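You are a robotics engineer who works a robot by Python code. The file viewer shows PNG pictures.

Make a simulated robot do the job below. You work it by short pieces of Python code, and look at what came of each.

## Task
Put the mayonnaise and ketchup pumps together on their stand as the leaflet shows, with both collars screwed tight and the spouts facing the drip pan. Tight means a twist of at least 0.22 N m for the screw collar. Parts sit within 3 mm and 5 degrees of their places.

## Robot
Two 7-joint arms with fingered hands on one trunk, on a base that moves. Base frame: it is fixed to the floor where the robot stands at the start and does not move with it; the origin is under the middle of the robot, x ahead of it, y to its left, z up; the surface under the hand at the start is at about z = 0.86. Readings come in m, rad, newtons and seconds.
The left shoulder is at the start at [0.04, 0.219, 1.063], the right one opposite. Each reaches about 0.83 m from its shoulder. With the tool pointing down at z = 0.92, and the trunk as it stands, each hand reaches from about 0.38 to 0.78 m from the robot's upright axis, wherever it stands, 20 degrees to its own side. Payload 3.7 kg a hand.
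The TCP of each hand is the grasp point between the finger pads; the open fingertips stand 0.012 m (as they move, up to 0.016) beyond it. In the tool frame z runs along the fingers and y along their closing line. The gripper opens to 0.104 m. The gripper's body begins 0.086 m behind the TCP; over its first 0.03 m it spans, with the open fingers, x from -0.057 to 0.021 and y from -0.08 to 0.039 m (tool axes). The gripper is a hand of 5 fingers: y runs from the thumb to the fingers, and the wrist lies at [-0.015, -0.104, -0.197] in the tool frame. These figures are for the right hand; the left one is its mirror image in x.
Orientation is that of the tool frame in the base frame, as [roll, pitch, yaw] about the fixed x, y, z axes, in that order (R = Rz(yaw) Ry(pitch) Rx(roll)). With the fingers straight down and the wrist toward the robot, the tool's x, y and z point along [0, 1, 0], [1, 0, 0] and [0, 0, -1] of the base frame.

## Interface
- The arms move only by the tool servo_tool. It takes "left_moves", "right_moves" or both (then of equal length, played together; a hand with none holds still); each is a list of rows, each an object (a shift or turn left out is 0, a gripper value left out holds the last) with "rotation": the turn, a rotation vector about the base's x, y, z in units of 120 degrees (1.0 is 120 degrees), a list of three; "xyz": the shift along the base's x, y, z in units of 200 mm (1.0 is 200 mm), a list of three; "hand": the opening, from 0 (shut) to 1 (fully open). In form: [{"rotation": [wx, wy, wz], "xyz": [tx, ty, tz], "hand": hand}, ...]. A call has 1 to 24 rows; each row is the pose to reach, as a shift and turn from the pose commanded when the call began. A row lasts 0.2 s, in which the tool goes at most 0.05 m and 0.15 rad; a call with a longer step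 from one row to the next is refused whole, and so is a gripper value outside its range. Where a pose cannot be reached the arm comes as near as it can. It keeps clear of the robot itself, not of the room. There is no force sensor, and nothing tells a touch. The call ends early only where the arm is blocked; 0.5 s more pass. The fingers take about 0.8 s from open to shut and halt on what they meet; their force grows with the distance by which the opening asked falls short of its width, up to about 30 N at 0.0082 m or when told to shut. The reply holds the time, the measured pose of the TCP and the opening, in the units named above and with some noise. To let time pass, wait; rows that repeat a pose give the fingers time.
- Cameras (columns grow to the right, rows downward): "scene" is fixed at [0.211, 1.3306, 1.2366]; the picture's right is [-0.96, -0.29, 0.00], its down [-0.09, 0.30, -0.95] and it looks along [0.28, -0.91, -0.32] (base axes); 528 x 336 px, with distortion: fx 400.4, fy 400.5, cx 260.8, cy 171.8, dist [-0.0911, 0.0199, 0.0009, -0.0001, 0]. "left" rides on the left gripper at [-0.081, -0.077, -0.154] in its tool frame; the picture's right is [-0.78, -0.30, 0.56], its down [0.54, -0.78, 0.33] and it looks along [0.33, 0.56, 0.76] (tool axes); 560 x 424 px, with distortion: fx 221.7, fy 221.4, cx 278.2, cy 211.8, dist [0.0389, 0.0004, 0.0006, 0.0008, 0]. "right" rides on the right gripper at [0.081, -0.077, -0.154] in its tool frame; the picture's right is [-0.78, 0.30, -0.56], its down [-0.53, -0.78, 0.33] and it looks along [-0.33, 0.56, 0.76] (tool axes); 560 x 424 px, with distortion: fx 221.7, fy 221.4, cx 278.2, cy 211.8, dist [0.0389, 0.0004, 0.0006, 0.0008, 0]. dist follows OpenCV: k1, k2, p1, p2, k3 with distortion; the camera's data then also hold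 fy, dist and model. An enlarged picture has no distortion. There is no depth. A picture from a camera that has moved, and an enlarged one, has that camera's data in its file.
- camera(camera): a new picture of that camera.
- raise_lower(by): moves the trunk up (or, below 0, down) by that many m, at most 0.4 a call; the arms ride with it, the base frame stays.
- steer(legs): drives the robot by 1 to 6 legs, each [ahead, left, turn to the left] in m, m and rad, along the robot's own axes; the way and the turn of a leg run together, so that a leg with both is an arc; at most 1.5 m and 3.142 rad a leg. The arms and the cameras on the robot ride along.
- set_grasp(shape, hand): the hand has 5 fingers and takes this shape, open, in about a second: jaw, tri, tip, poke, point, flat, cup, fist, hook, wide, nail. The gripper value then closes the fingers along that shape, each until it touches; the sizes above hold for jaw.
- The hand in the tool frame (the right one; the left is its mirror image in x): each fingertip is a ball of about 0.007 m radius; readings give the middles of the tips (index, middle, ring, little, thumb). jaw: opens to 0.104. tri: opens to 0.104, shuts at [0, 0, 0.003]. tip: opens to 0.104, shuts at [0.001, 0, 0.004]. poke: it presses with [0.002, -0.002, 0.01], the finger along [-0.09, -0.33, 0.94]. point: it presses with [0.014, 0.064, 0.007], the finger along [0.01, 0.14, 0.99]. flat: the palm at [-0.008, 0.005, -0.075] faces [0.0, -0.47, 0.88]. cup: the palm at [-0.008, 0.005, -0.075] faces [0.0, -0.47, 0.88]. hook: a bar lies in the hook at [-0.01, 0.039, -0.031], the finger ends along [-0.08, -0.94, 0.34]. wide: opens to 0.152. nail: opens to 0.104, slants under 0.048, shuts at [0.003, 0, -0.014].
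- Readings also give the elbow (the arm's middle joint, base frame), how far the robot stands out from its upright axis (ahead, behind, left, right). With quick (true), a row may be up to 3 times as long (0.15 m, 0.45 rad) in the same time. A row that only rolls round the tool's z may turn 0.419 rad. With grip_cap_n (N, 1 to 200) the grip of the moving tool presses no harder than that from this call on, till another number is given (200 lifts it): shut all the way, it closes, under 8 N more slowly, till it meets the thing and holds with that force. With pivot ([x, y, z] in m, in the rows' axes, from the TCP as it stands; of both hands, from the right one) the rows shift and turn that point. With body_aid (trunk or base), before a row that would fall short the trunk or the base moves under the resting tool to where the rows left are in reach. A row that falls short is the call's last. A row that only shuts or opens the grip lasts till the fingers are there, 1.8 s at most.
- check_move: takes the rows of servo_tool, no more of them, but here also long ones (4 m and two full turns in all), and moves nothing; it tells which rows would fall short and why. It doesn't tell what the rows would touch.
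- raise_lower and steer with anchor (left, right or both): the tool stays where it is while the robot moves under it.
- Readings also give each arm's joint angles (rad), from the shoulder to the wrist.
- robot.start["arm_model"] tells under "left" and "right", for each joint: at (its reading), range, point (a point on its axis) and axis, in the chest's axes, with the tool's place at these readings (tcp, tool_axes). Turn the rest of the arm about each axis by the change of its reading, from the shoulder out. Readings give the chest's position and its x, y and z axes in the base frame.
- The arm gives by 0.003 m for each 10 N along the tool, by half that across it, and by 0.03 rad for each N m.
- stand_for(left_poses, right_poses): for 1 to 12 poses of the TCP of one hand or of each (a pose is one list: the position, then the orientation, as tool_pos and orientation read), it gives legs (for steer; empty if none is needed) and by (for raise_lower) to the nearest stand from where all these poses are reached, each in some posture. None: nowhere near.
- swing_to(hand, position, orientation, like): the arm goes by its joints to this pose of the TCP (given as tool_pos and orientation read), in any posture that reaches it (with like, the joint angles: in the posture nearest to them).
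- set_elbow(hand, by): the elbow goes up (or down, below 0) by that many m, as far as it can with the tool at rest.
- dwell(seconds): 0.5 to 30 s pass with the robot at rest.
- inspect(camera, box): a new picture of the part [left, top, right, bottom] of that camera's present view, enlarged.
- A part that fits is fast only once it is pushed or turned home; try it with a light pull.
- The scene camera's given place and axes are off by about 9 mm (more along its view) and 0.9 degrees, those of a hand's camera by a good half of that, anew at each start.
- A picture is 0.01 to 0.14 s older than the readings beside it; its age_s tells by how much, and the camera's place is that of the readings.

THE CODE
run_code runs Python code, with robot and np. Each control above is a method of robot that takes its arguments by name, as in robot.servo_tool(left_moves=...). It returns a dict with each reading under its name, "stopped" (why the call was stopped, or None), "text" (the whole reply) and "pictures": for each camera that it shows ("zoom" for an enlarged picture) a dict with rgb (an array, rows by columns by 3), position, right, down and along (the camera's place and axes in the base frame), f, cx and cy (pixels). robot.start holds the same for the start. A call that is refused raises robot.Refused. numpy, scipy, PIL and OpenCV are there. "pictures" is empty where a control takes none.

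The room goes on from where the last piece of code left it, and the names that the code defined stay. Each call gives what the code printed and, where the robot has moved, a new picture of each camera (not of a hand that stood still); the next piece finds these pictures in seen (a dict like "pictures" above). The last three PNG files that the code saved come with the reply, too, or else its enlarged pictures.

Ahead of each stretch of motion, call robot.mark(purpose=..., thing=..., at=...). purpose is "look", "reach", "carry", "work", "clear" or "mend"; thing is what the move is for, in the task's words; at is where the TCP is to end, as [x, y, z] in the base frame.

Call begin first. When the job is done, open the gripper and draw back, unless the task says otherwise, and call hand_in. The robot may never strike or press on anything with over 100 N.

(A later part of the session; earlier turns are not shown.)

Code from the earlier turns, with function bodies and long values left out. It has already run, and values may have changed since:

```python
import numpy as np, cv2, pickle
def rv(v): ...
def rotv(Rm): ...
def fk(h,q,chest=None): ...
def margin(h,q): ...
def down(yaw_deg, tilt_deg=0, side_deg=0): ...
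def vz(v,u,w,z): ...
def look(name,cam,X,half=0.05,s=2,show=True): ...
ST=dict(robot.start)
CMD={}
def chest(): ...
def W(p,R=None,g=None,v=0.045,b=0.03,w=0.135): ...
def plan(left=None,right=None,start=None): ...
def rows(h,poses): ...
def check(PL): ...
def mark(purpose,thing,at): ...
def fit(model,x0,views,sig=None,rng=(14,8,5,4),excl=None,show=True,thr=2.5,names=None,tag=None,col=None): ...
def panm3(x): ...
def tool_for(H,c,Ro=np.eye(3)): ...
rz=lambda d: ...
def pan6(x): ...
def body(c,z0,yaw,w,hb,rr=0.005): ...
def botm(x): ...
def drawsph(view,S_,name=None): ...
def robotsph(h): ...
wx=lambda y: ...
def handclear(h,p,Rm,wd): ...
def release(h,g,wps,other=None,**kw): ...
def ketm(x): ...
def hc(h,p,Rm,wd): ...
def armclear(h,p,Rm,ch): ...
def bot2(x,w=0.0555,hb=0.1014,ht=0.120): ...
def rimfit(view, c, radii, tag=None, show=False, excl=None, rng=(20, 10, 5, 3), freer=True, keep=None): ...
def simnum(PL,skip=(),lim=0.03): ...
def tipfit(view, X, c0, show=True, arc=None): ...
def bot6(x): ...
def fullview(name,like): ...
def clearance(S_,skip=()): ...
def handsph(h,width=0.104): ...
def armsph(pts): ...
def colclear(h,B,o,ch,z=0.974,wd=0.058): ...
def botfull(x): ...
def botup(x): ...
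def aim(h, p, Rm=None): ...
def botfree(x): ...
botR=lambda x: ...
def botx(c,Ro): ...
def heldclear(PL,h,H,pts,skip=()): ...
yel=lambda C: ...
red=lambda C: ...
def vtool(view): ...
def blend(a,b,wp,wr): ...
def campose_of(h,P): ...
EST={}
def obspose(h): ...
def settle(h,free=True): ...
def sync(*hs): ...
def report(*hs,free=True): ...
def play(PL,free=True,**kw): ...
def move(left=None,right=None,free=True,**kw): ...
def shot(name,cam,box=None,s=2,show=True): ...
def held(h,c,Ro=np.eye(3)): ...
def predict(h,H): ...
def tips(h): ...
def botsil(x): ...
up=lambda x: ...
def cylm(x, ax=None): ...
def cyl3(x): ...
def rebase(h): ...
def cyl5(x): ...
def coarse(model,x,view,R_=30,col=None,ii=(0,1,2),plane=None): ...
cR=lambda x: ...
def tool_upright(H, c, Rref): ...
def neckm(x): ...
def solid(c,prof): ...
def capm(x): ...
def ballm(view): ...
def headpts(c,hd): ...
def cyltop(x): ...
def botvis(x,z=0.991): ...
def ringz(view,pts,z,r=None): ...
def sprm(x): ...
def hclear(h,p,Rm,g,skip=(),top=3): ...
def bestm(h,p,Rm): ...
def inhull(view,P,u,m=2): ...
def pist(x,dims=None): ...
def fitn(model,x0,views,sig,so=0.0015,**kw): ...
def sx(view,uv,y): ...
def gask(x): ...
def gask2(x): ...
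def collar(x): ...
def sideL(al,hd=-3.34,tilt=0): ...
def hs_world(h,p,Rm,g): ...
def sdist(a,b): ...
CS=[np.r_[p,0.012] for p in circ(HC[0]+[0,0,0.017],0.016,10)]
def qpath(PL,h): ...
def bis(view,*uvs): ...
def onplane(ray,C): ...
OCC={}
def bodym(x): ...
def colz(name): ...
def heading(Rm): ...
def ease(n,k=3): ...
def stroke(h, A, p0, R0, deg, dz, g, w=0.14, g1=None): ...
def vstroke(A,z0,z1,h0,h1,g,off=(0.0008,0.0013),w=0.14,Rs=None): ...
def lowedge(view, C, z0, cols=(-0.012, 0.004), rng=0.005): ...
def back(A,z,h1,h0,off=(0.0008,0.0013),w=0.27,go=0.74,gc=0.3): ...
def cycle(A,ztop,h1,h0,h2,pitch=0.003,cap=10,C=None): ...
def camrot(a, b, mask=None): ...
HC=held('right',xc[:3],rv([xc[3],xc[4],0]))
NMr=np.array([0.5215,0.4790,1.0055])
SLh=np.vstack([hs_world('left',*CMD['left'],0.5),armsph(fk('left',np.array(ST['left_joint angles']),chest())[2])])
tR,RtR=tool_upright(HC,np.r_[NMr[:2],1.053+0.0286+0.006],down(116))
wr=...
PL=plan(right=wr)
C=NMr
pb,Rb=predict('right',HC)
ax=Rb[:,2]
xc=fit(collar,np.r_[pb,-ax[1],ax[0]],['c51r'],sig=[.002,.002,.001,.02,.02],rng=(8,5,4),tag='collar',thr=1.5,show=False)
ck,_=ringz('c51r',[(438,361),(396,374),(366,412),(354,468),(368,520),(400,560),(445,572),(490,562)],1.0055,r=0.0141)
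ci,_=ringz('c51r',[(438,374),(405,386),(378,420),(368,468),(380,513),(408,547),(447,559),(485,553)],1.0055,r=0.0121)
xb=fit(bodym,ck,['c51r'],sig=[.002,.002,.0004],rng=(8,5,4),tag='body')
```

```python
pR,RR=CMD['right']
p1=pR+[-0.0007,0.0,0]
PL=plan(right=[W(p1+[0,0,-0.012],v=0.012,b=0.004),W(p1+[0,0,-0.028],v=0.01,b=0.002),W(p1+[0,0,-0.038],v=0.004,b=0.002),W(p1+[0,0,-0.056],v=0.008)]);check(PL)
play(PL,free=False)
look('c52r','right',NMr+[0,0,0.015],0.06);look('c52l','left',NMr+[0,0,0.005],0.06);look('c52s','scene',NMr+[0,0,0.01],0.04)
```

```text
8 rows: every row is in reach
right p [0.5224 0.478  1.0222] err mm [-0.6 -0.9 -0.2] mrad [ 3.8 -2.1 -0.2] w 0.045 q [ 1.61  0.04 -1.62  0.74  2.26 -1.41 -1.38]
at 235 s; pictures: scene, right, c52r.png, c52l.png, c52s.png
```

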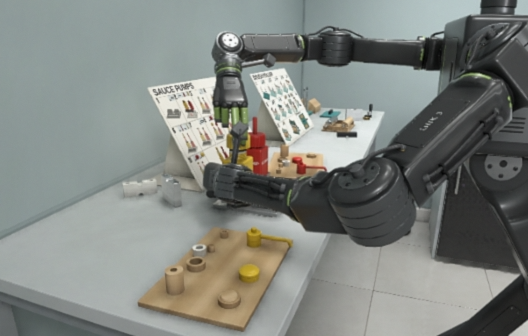

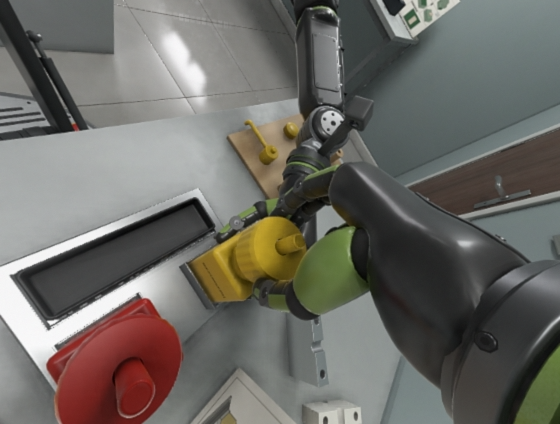

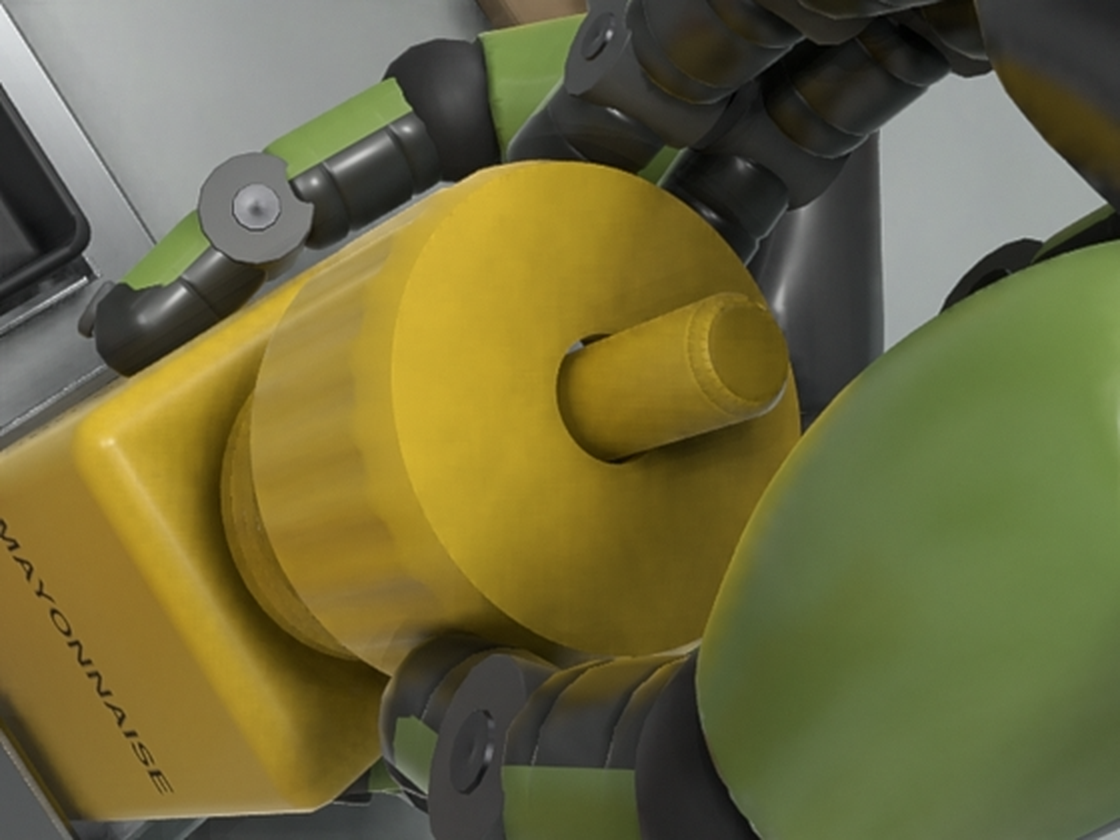

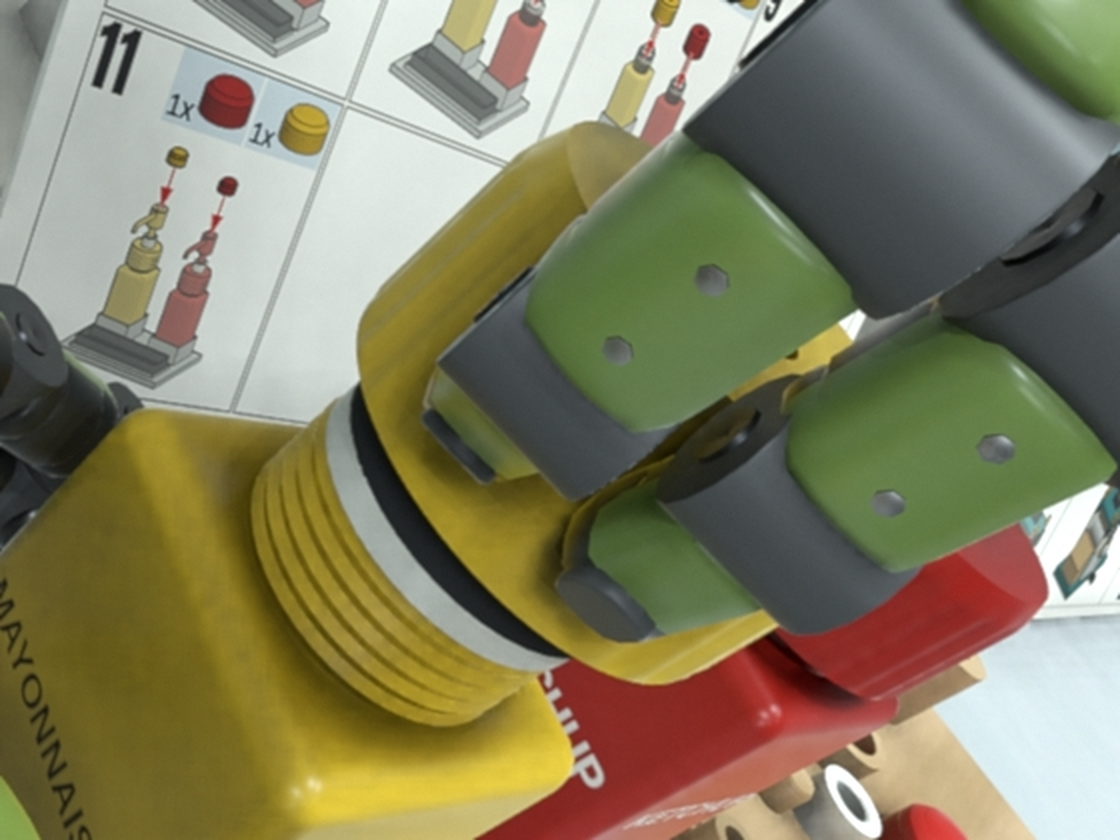

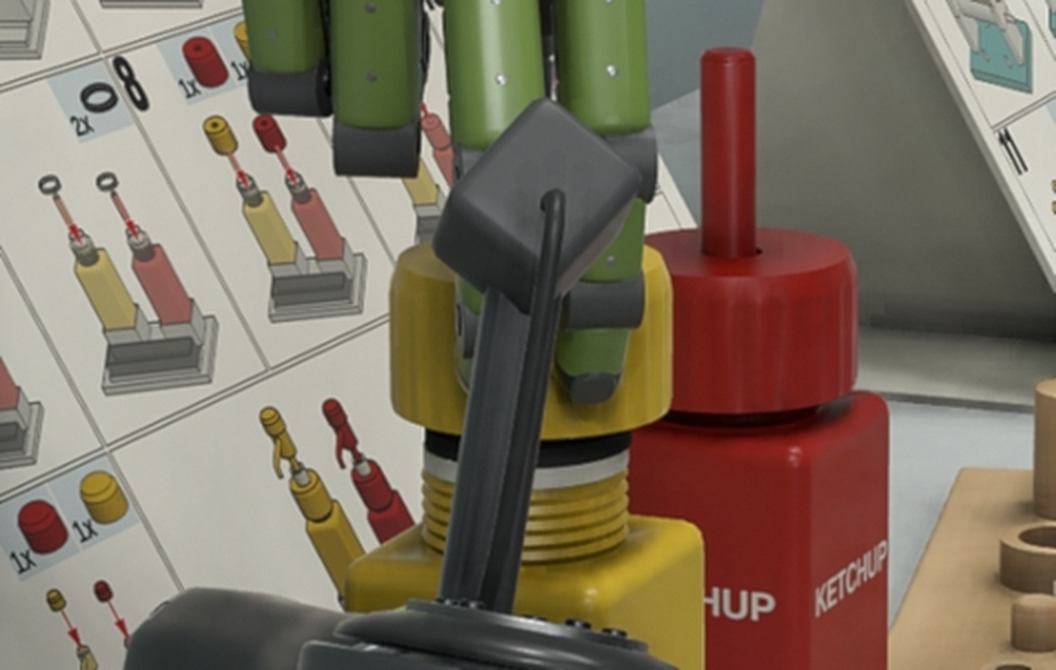

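```python
pb,Rb=predict('right',HC);ax=Rb[:,2]
xc=fit(collar,np.r_[pb,-ax[1],ax[0]],['c52r'],sig=[.002,.002,.001,.02,.02],rng=(8,5,4),tag='collar',thr=1.5,show=False)
cn,_=ringz('c52r',[(252,392),(228,435),(221,490),(232,545),(262,600),(305,642),(350,660)],0.9765,r=0.0198)
pR,RR=CMD['right']
p1=pR+[0.0007,0.0007,0]
mark('work','screw the yellow collar tight',[NMr[0],NMr[1],1.0])
rr=[(p1+[0,0,z],RR,0.3) for z in (-0.001,-0.004,-0.008,-0.012,-0.015,-0.0168)]
play({'right':rr},free=False)
look('c53r','right',NMr+[0,0,0.0],0.06);look('c53l','left',NMr+[0,0,-0.005],0.06);look('c53s','scene',NMr+[0,0,0.0],0.04)
```

```text
collar [ 0.5206  0.4781  1.0318  0.003  -0.0074] sd [0.     0.0001 0.0001 0.0015 0.0023] n [418] inl 0.85
ring [0.5224 0.4783] r 0.0198 res mm [ 0.16  0.32  0.04 -0.31 -0.4   0.13  0.46]
right p [0.5235 0.4787 1.0085] err mm [-0.1 -1.   2.8] mrad [ 3.4 -4.4 -1.1] w 0.0449 q [ 1.58  0.04 -1.62  0.73  2.24 -1.4  -1.4 ]
at 236 s; pictures: scene, right, c53r.png, c53l.png, c53s.png
```

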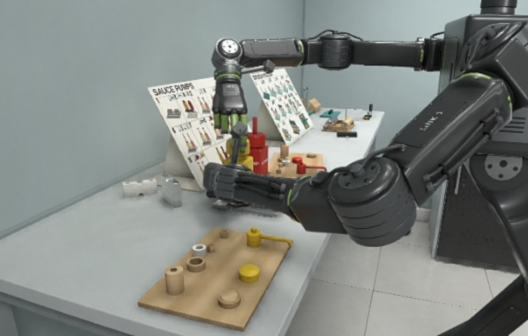

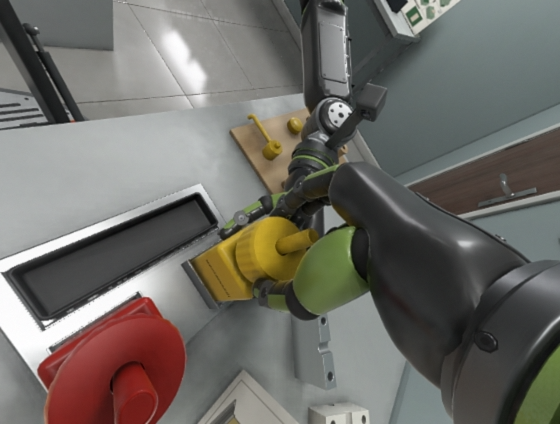

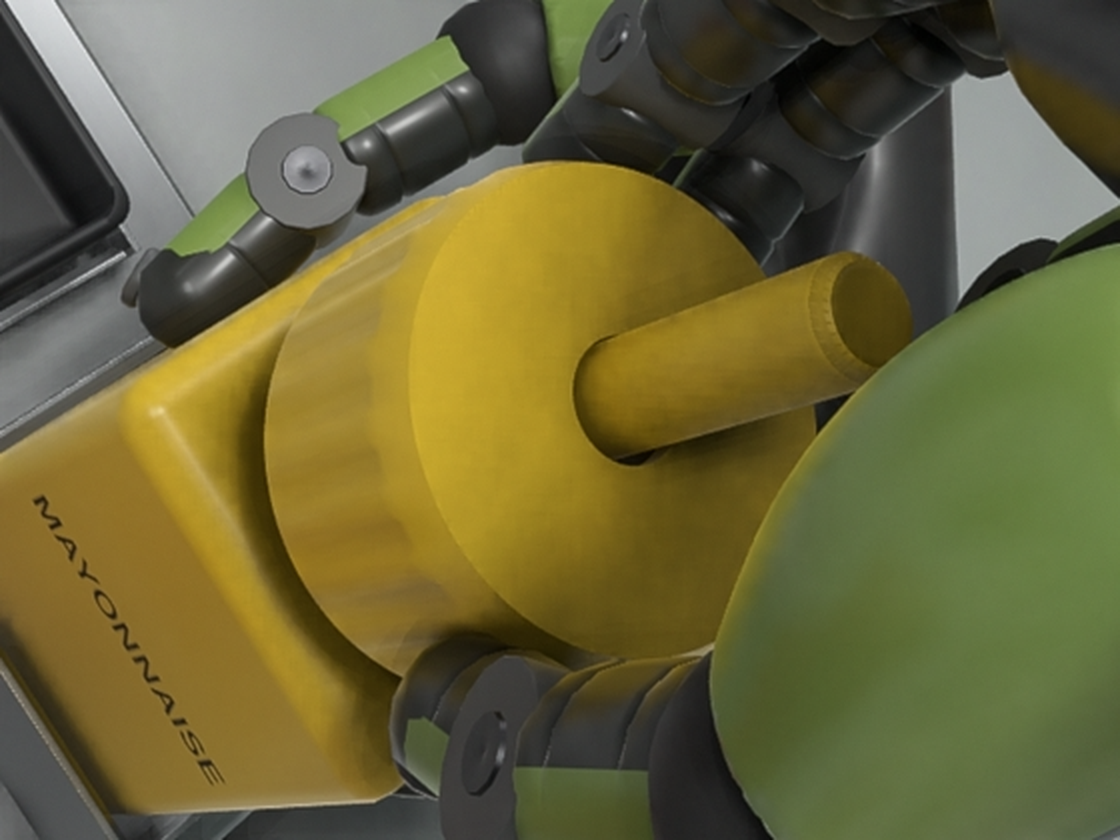

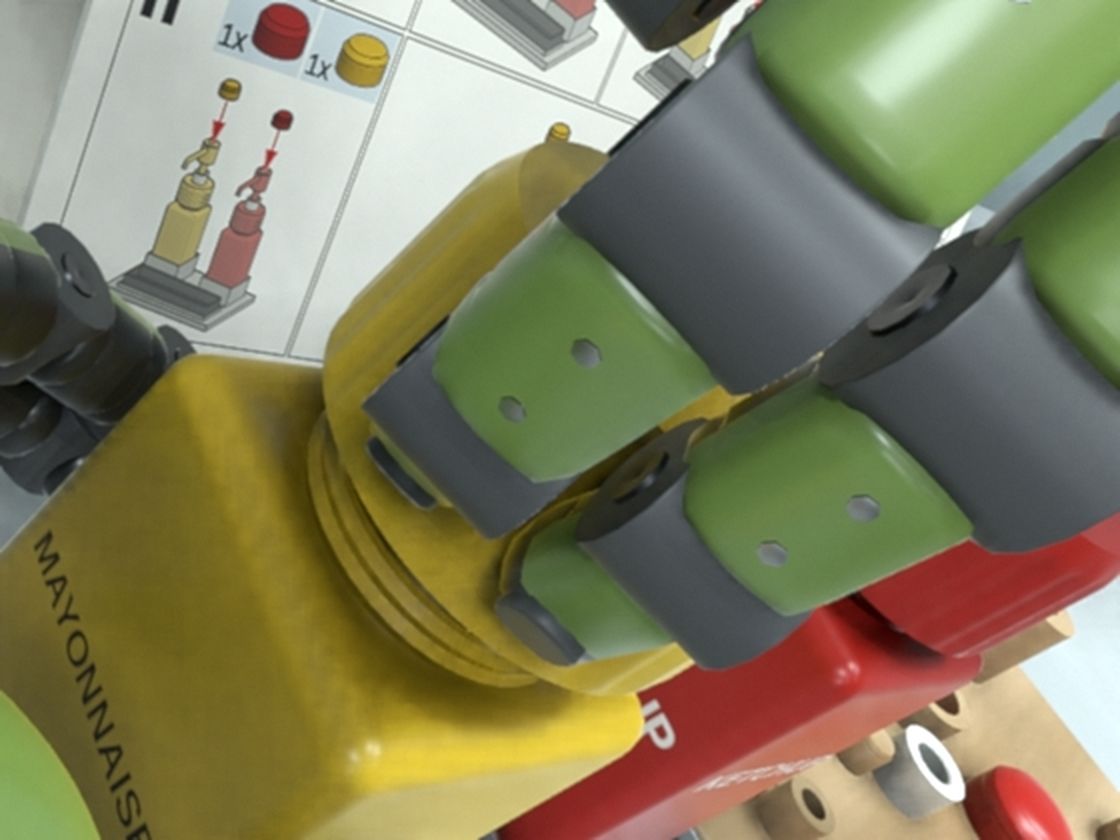

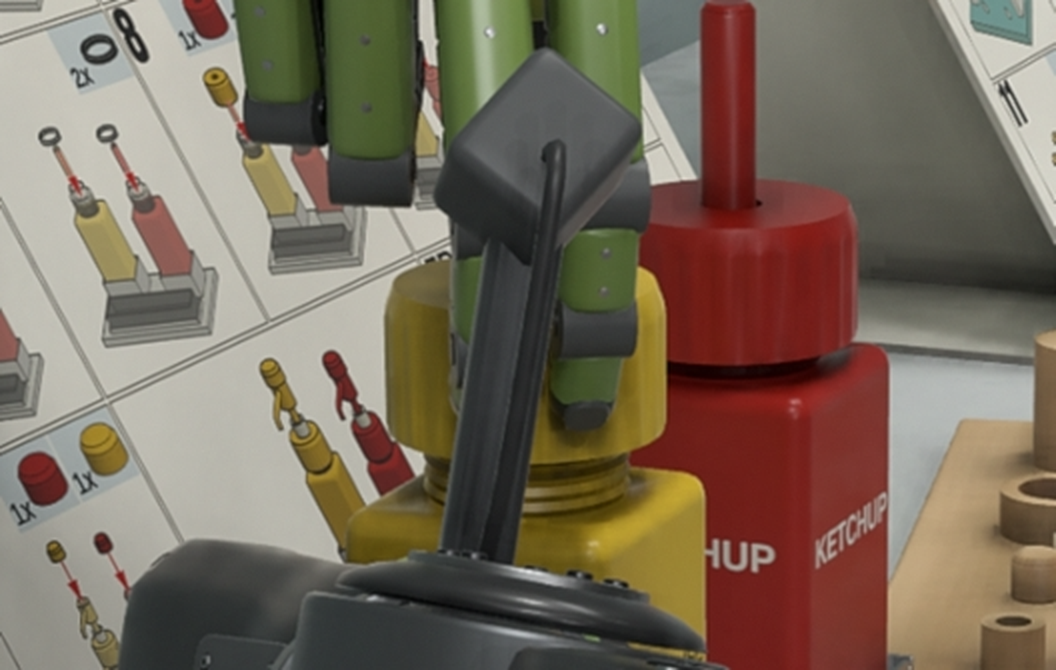

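```python
pR,RR=CMD['right'];print(pR+RR@np.array([0.0016,0.0012,0]),EST['right'][0]+EST['right'][1]@np.array([0.0016,0.0012,0]))
AM=np.array([0.5217,0.4792]);OFFC=(0.0016,0.0012)
print(lowedge('c53s',NMr,0.988,cols=(-0.018,-0.006),rng=0.003))
PL={'right':vstroke(AM,1.0058,1.0048,116,-42,0.3,off=OFFC,Rs=RR)};check(PL)
play(PL,free=False)
look('c54r','right',NMr+[0,0,0.0],0.06);look('c54l','left',NMr+[0,0,-0.005],0.06);look('c54s','scene',NMr+[0,0,0.0],0.04);tips('right')
print(lowedge('c54s',NMr,0.987,cols=(-0.018,-0.006),rng=0.003));report('left',free=False)
```

```text
[0.5217 0.48   1.0056] [0.5215 0.4791 1.0084]
0.9881
22 rows: every row is in reach
right p [0.5203 0.4784 1.0062] err mm [ 0.6 -0.4  1.4] mrad [-1.3 -3.5 -4.1] w 0.0447 q [ 1.74 -0.11 -1.83  1.22  1.24 -1.68  2.06]
right tips tool [[0.0074, 0.031, 0.0042], [-0.009, 0.0304, 0.004], [0.001, -0.0306, 0.0028]]
0.9867
left p [0.5224 0.4827 0.9371] err mm [ 0.4 -0.5  0.1] mrad [-1.1 -0.2  3.8] w 0.0495 q [ 0.82  0.72 -1.12  1.45  2.28 -0.44  0.06]
at 241 s; pictures: scene, right, c54r.png, c54l.png, c54s.png
```

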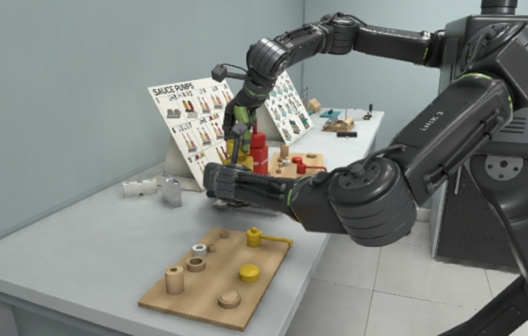

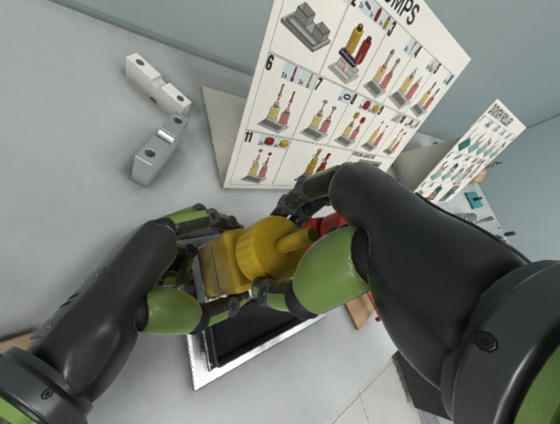

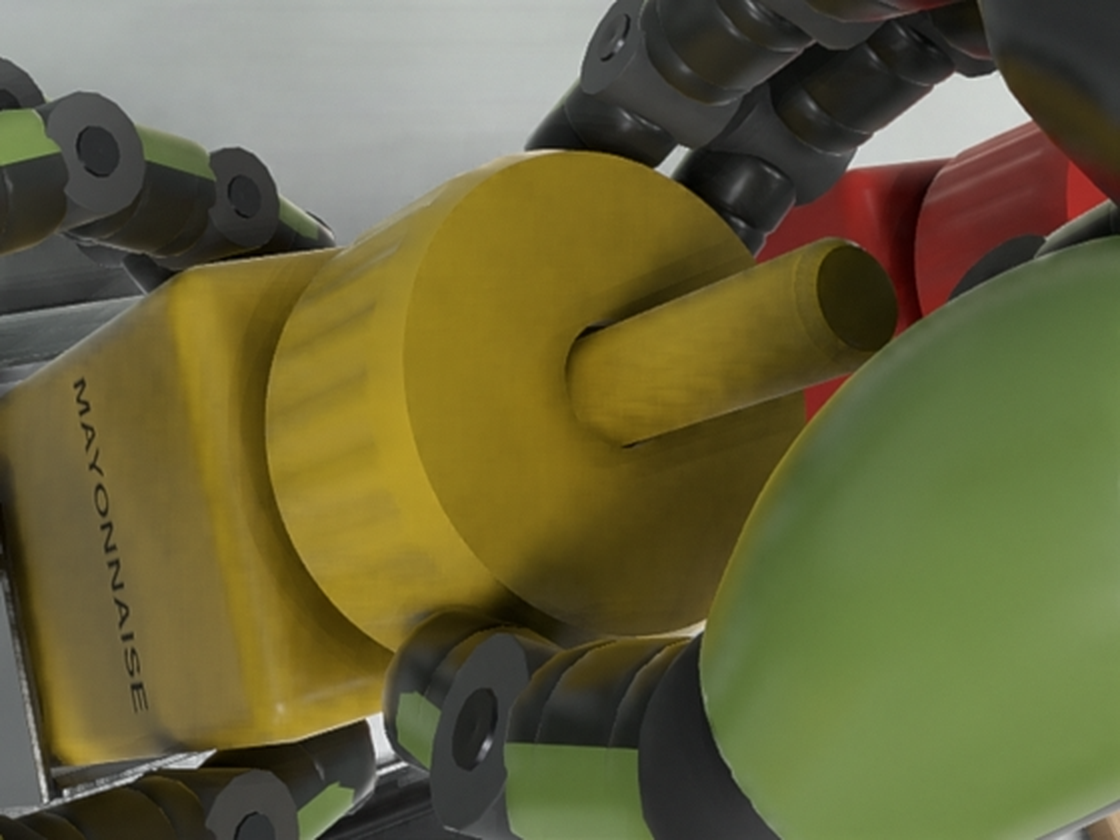

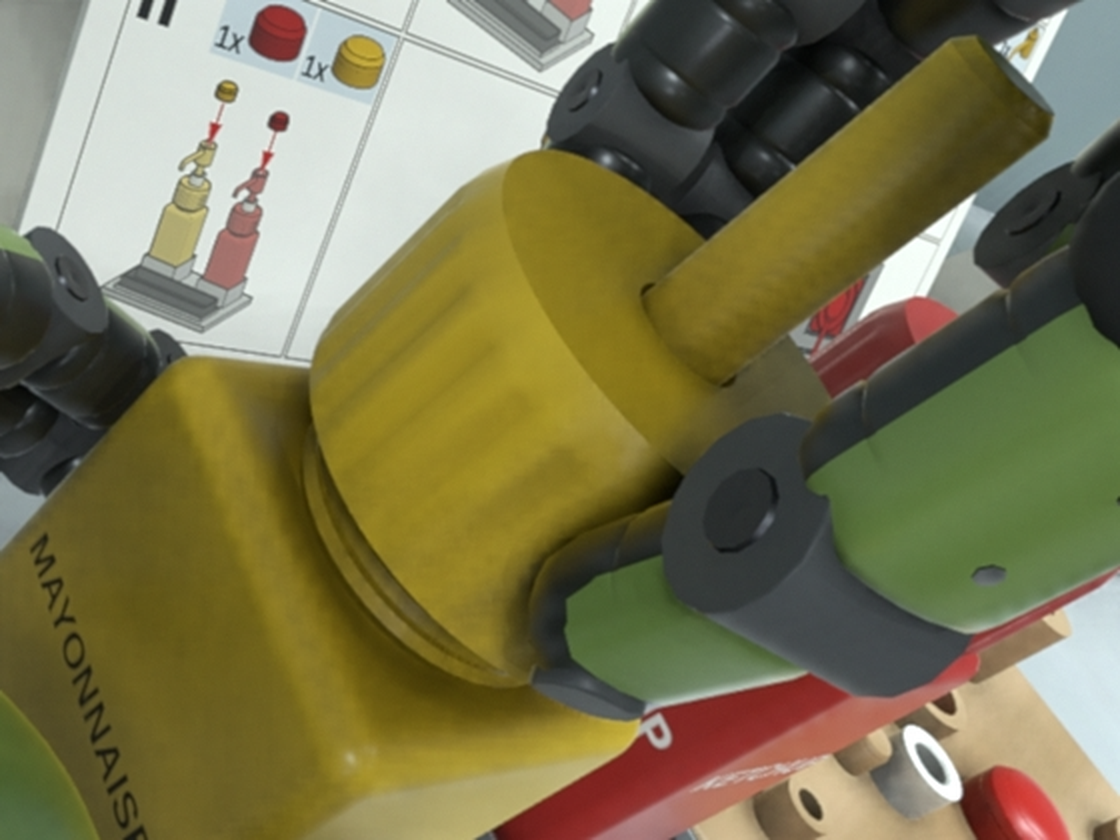

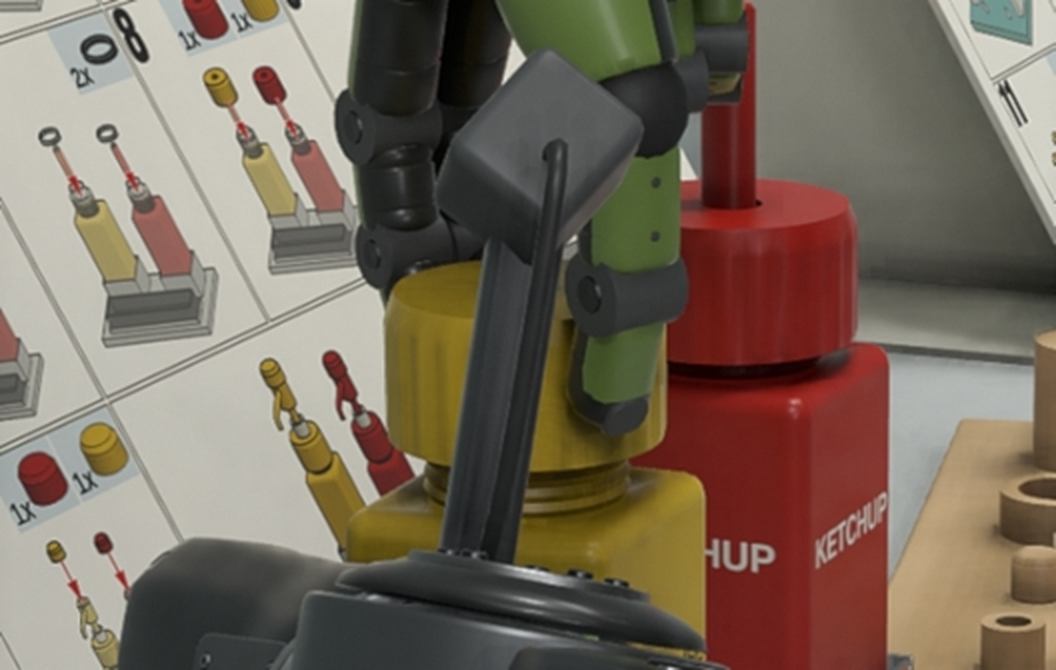

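```python
def cycleM(ztop,h1,h0,h2,cap=11):
    zn=ztop-0.0104
    b=back(AM,zn,h1,h0,off=OFFC,go=0.70);s=vstroke(AM,zn-0.0003,zn-0.0008-0.003*abs(h2-h0)/360,h0,h2,0.3,off=OFFC)
    t=robot.check_move(right_moves=rows('right',[ (b+s)[i] for i in np.linspace(0,len(b+s)-1,24).round().astype(int)]))['text']
    assert 'every row is in reach' in t,t
    play({'right':b},free=False,grip_cap_n=cap);play({'right':s},free=False)
def statM(nm,z,show=True):
    look(nm+'r','right',NMr,0.06,show=show);look(nm+'s','scene',NMr,0.04,show=show);tips('right')
    e=lowedge(nm+'s',NMr,z,cols=(-0.018,-0.006),rng=0.003);print('edge',e);report('left',free=False);return e
cycleM(1.0165,-42,118,-46);statM('c55',0.9853)
```

```text
right p [0.5237 0.4784 1.0058] err mm [ 0.1 -0.5 -0.3] mrad [-1.5  3.6 -0.6] w 0.0466 q [ 1.48 -0.01 -1.33  0.65  1.96 -1.53 -1.4 ]
right p [0.5189 0.4791 1.0041] err mm [-0.8  0.1  0.2] mrad [-5.3 -0.4 -3.8] w 0.0462 q [ 1.62 -0.12 -1.68  1.18  1.09 -1.82  2.05]
right tips tool [[0.0091, 0.0327, 0.0044], [-0.009, 0.0307, 0.0041], [0.0002, -0.0298, 0.0031]]
edge 0.9858
left p [0.5222 0.4823 0.9371] err mm [ 0.3 -0.9  0.1] mrad [-1.2 -1.5  3.2] w 0.0493 q [ 0.82  0.72 -1.13  1.45  2.28 -0.43  0.07]
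at 251 s; pictures: scene, right, c55r.png, c55s.png
```

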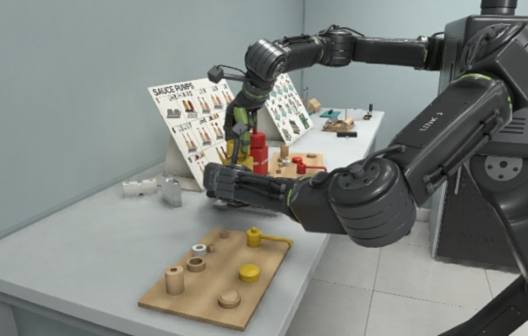

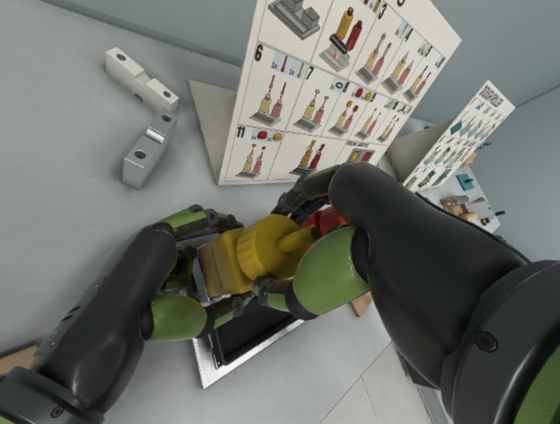

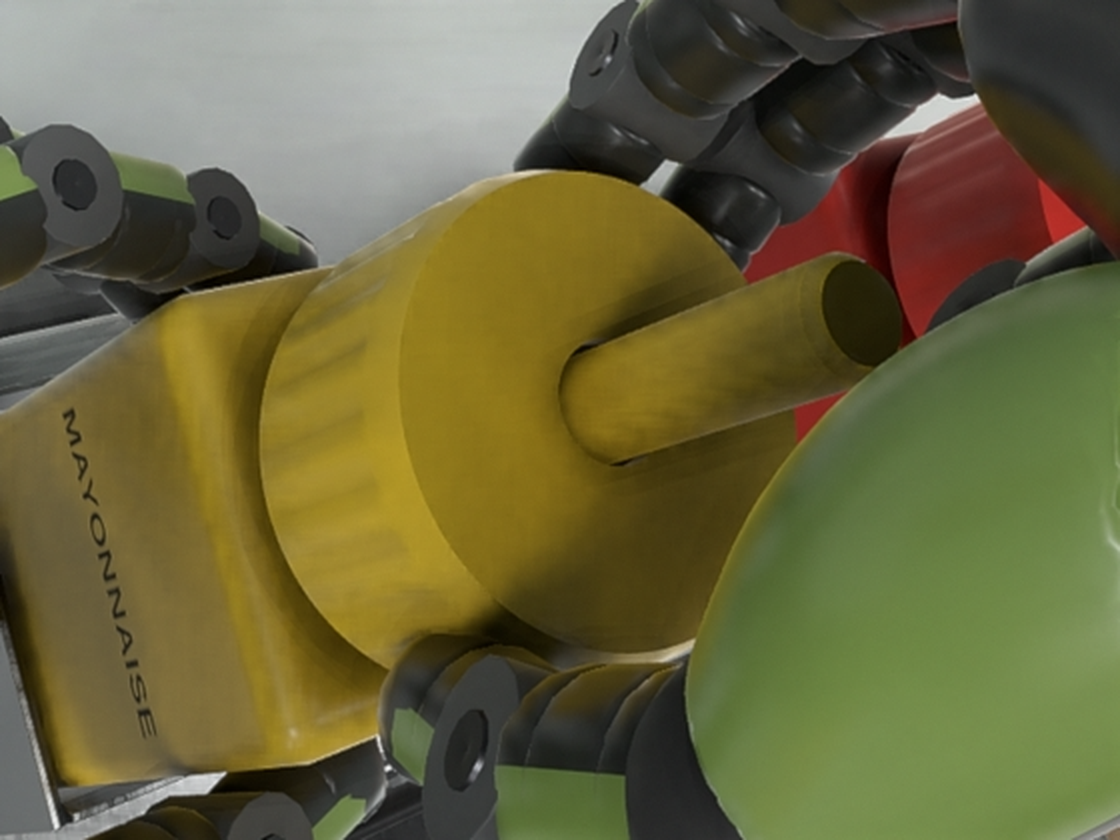

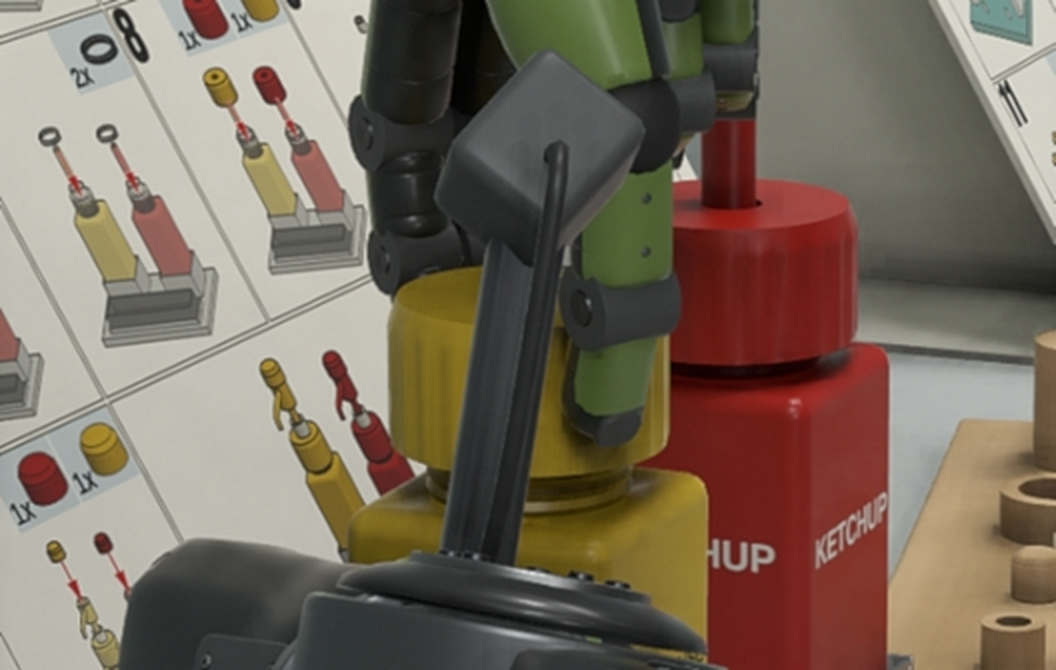

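```python
cycleM(1.0152,-46,118,-42);statM('c56',0.984)
```

```text
right p [0.5236 0.4775 1.0056] err mm [-0.1 -1.3  0.8] mrad [0.6 1.2 0.2] w 0.0467 q [ 1.49 -0.   -1.36  0.65  2.   -1.52 -1.41]
right p [0.5194 0.4783 1.0039] err mm [-0.3 -0.5  1.2] mrad [-5.1 -2.5 -4. ] w 0.0457 q [ 1.62 -0.09 -1.67  1.22  1.07 -1.79  2.01]
right tips tool [[0.0091, 0.0313, 0.0043], [-0.009, 0.0307, 0.0041], [0.0016, -0.032, 0.0033]]
edge 0.9847
left p [0.5221 0.4823 0.937 ] err mm [ 0.1 -0.9  0. ] mrad [-1.4 -1.3  3.3] w 0.0492 q [ 0.82  0.72 -1.13  1.45  2.28 -0.43  0.06]
at 260 s; pictures: scene, right, c56r.png, c56s.png
```

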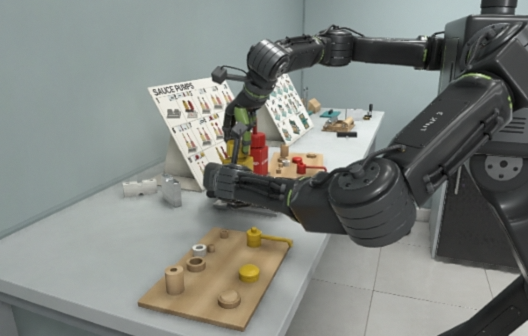

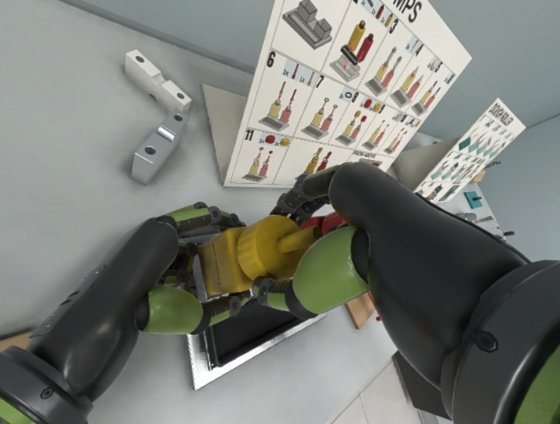

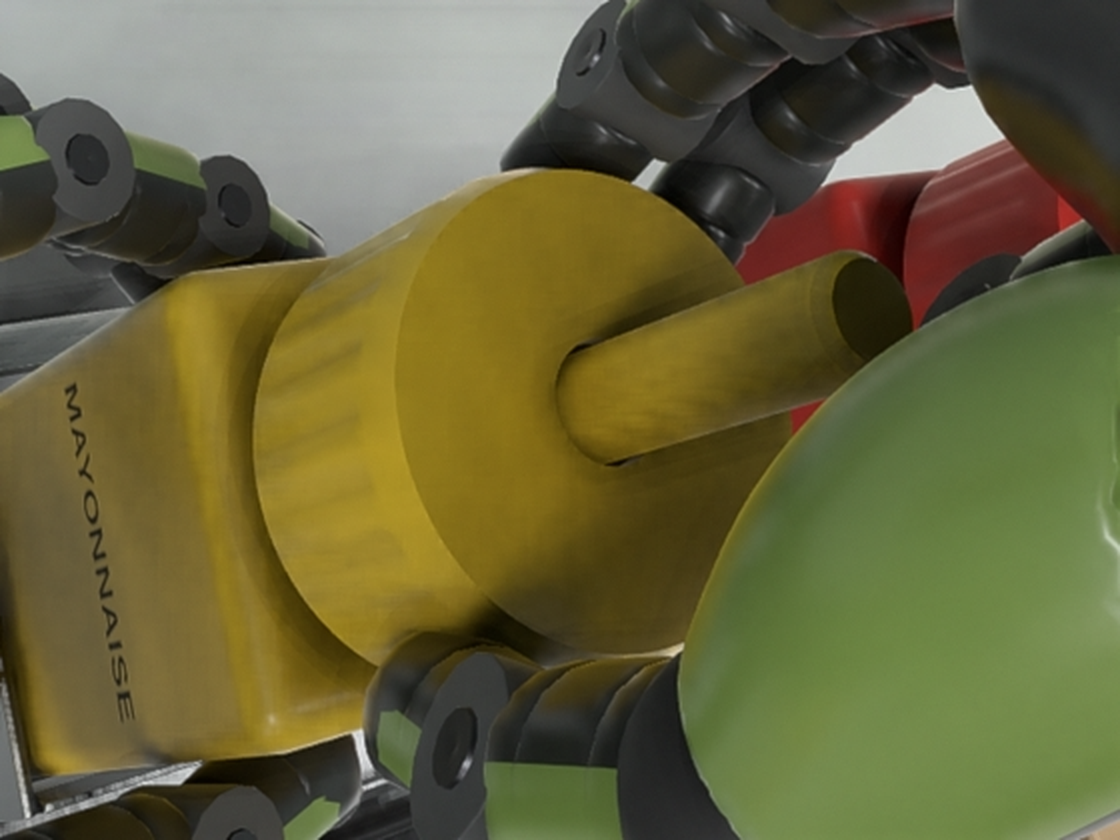

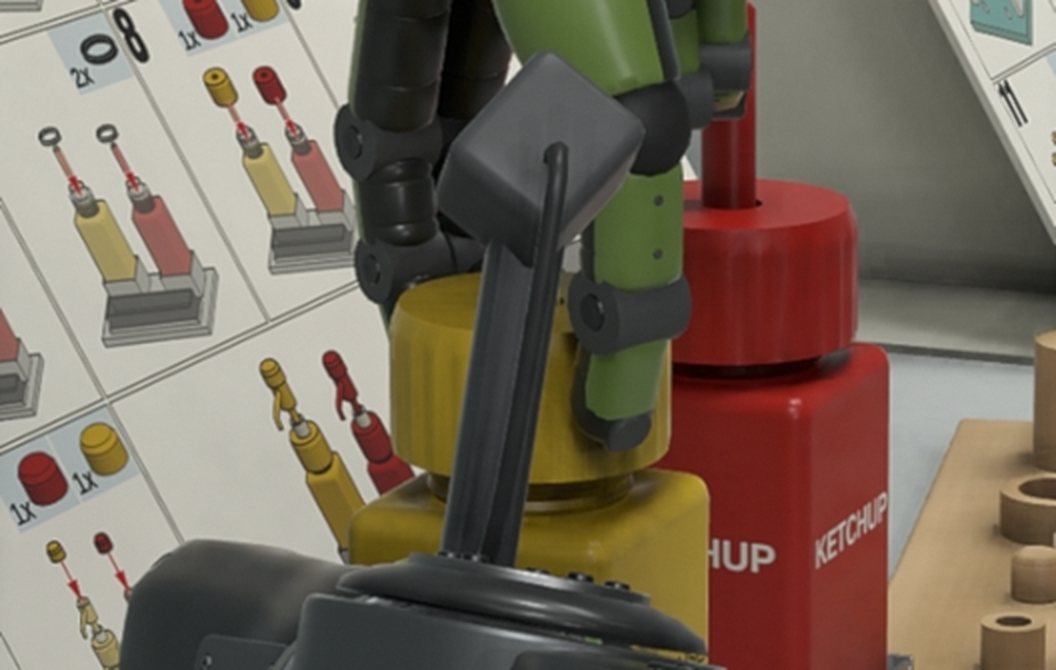

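```python
AM=np.array([0.5220,0.4795])
cycleM(1.014,-42,118,-42);e=statM('c57',0.983,show=False)
if e<0.9840 and rotv(EST['right'][1]@CMD['right'][1].T)[2]<0.002:
    cycleM(1.0127,-42,118,-42);statM('c58',0.982)
else: statM('c58',0.983)
```

```text
right p [0.5243 0.4796 1.0029] err mm [ 0.4  0.4 -0.7] mrad [ 1.3  0.7 -1.7] w 0.0453 q [ 1.47  0.   -1.33  0.66  1.96 -1.52 -1.4 ]
right p [0.521  0.4777 1.0023] err mm [ 0.9 -1.5  0.9] mrad [-4.9 -8.1 -1.3] w 0.0441 q [ 1.61 -0.09 -1.67  1.23  1.06 -1.78  2.01]
right tips tool [[0.0086, 0.0291, 0.0037], [-0.0096, 0.0285, 0.004], [-0.0005, -0.0319, 0.0031]]
edge 0.9829
left p [0.5223 0.4828 0.9373] err mm [ 0.3 -0.4  0.3] mrad [-0.6  1.4  2.2] w 0.0497 q [ 0.82  0.72 -1.13  1.45  2.28 -0.44  0.07]
right p [0.5233 0.479  1.0024] err mm [-0.7 -0.1  0.1] mrad [-0.1 -3.3 -0.9] w 0.0454 q [ 1.48  0.   -1.33  0.67  1.96 -1.52 -1.4 ]
right p [0.5203 0.4771 1.0005] err mm [ 0.2 -2.   0.4] mrad [-6.  -7.5 -2.2] w 0.0454 q [ 1.6  -0.09 -1.66  1.23  1.04 -1.79  2.01]
right tips tool [[0.0092, 0.0316, 0.0035], [-0.0096, 0.0288, 0.0046], [0.001, -0.0308, 0.0035]]
edge 0.9812
left p [0.5229 0.4829 0.9373] err mm [ 0.9 -0.3  0.3] mrad [ 0.2 -2.1  3.2] w 0.0497 q [ 0.81  0.72 -1.12  1.44  2.28 -0.44  0.05]
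at 279 s; pictures: scene, right, c58r.png, c58s.png
```

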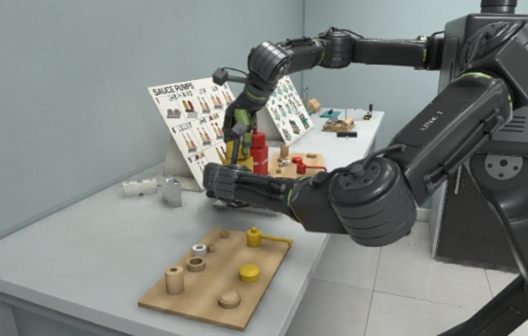

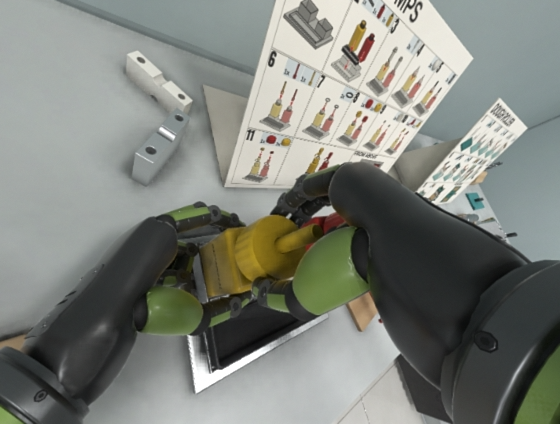

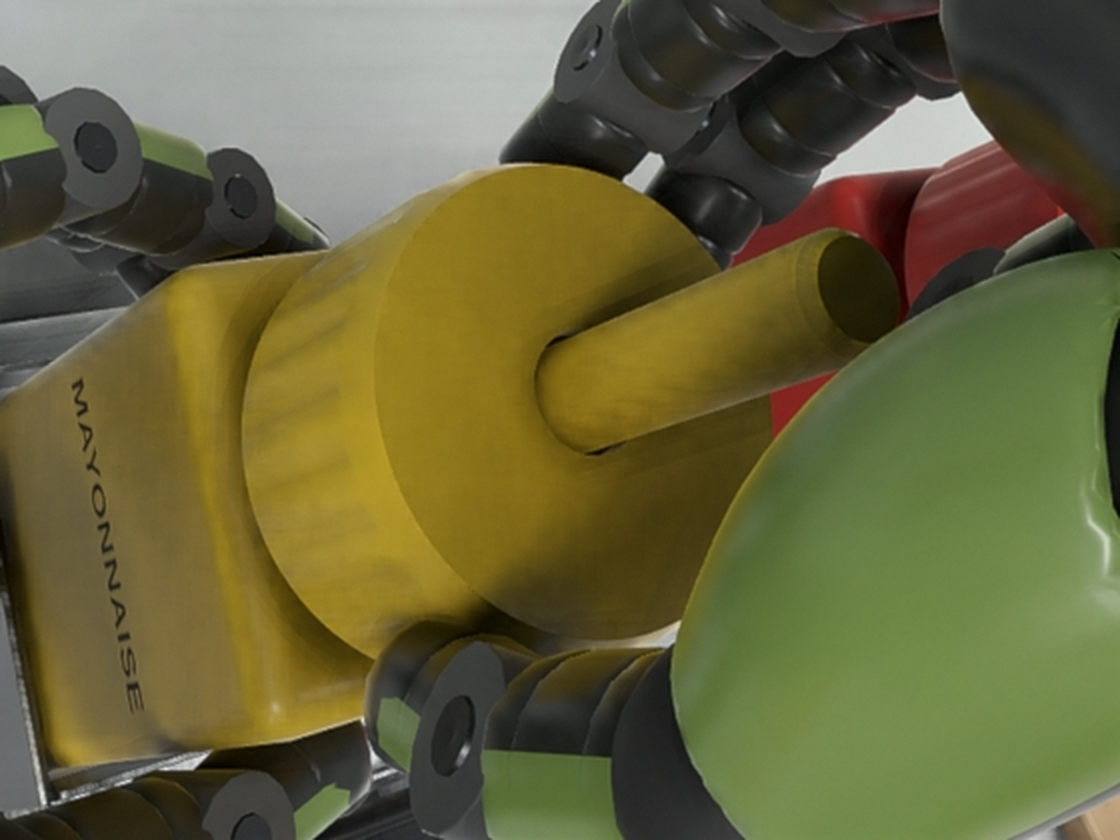

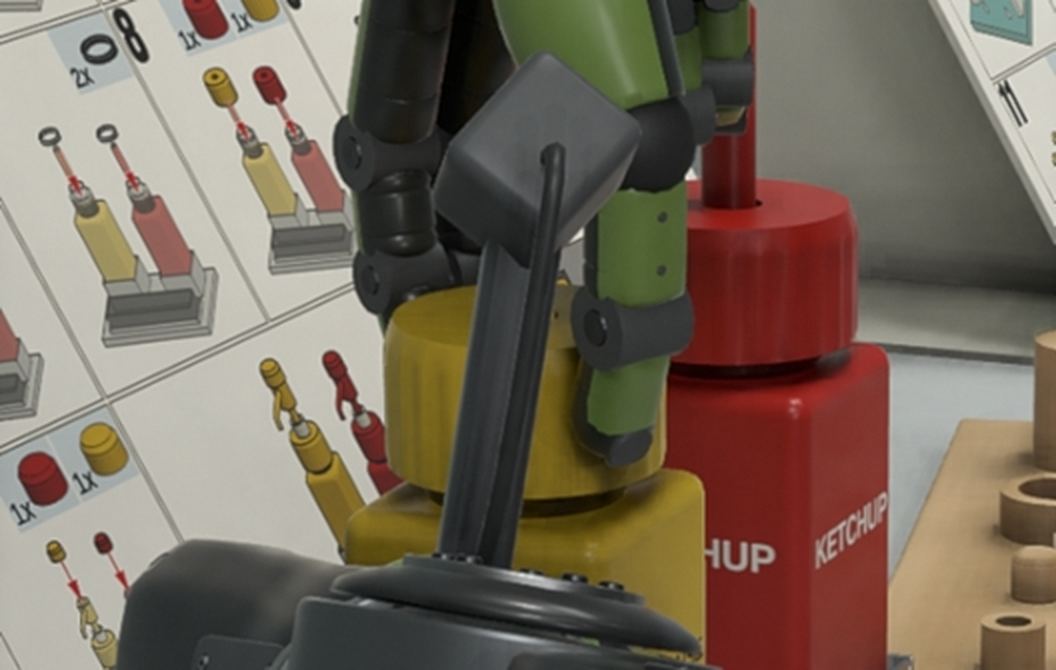

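```python
cycleM(1.0113,-42,118,-7);statM('c59',0.9805)
```

```text
right p [0.5243 0.4781 1.0002] err mm [ 0.3 -1.1 -0.7] mrad [-4.2  1.1 -3.1] w 0.0467 q [ 1.47 -0.   -1.33  0.66  1.95 -1.53 -1.4 ]
right p [0.5205 0.4776 0.9998] err mm [-0.1 -0.5  0.7] mrad [ 0.3 -2.8  2.5] w 0.0457 q [ 1.66  0.12 -1.71  1.52  1.   -1.44  1.6 ]
right tips tool [[0.0092, 0.0316, 0.0035], [-0.0091, 0.0312, 0.0039], [-0.0004, -0.0306, 0.0028]]
edge 0.9813
left p [0.5228 0.4825 0.9369] err mm [ 0.8 -0.7 -0.1] mrad [-1.1 -0.6  1.3] w 0.0493 q [ 0.83  0.73 -1.13  1.45  2.27 -0.43  0.07]
at 288 s; pictures: scene, right, c59r.png, c59s.png
```

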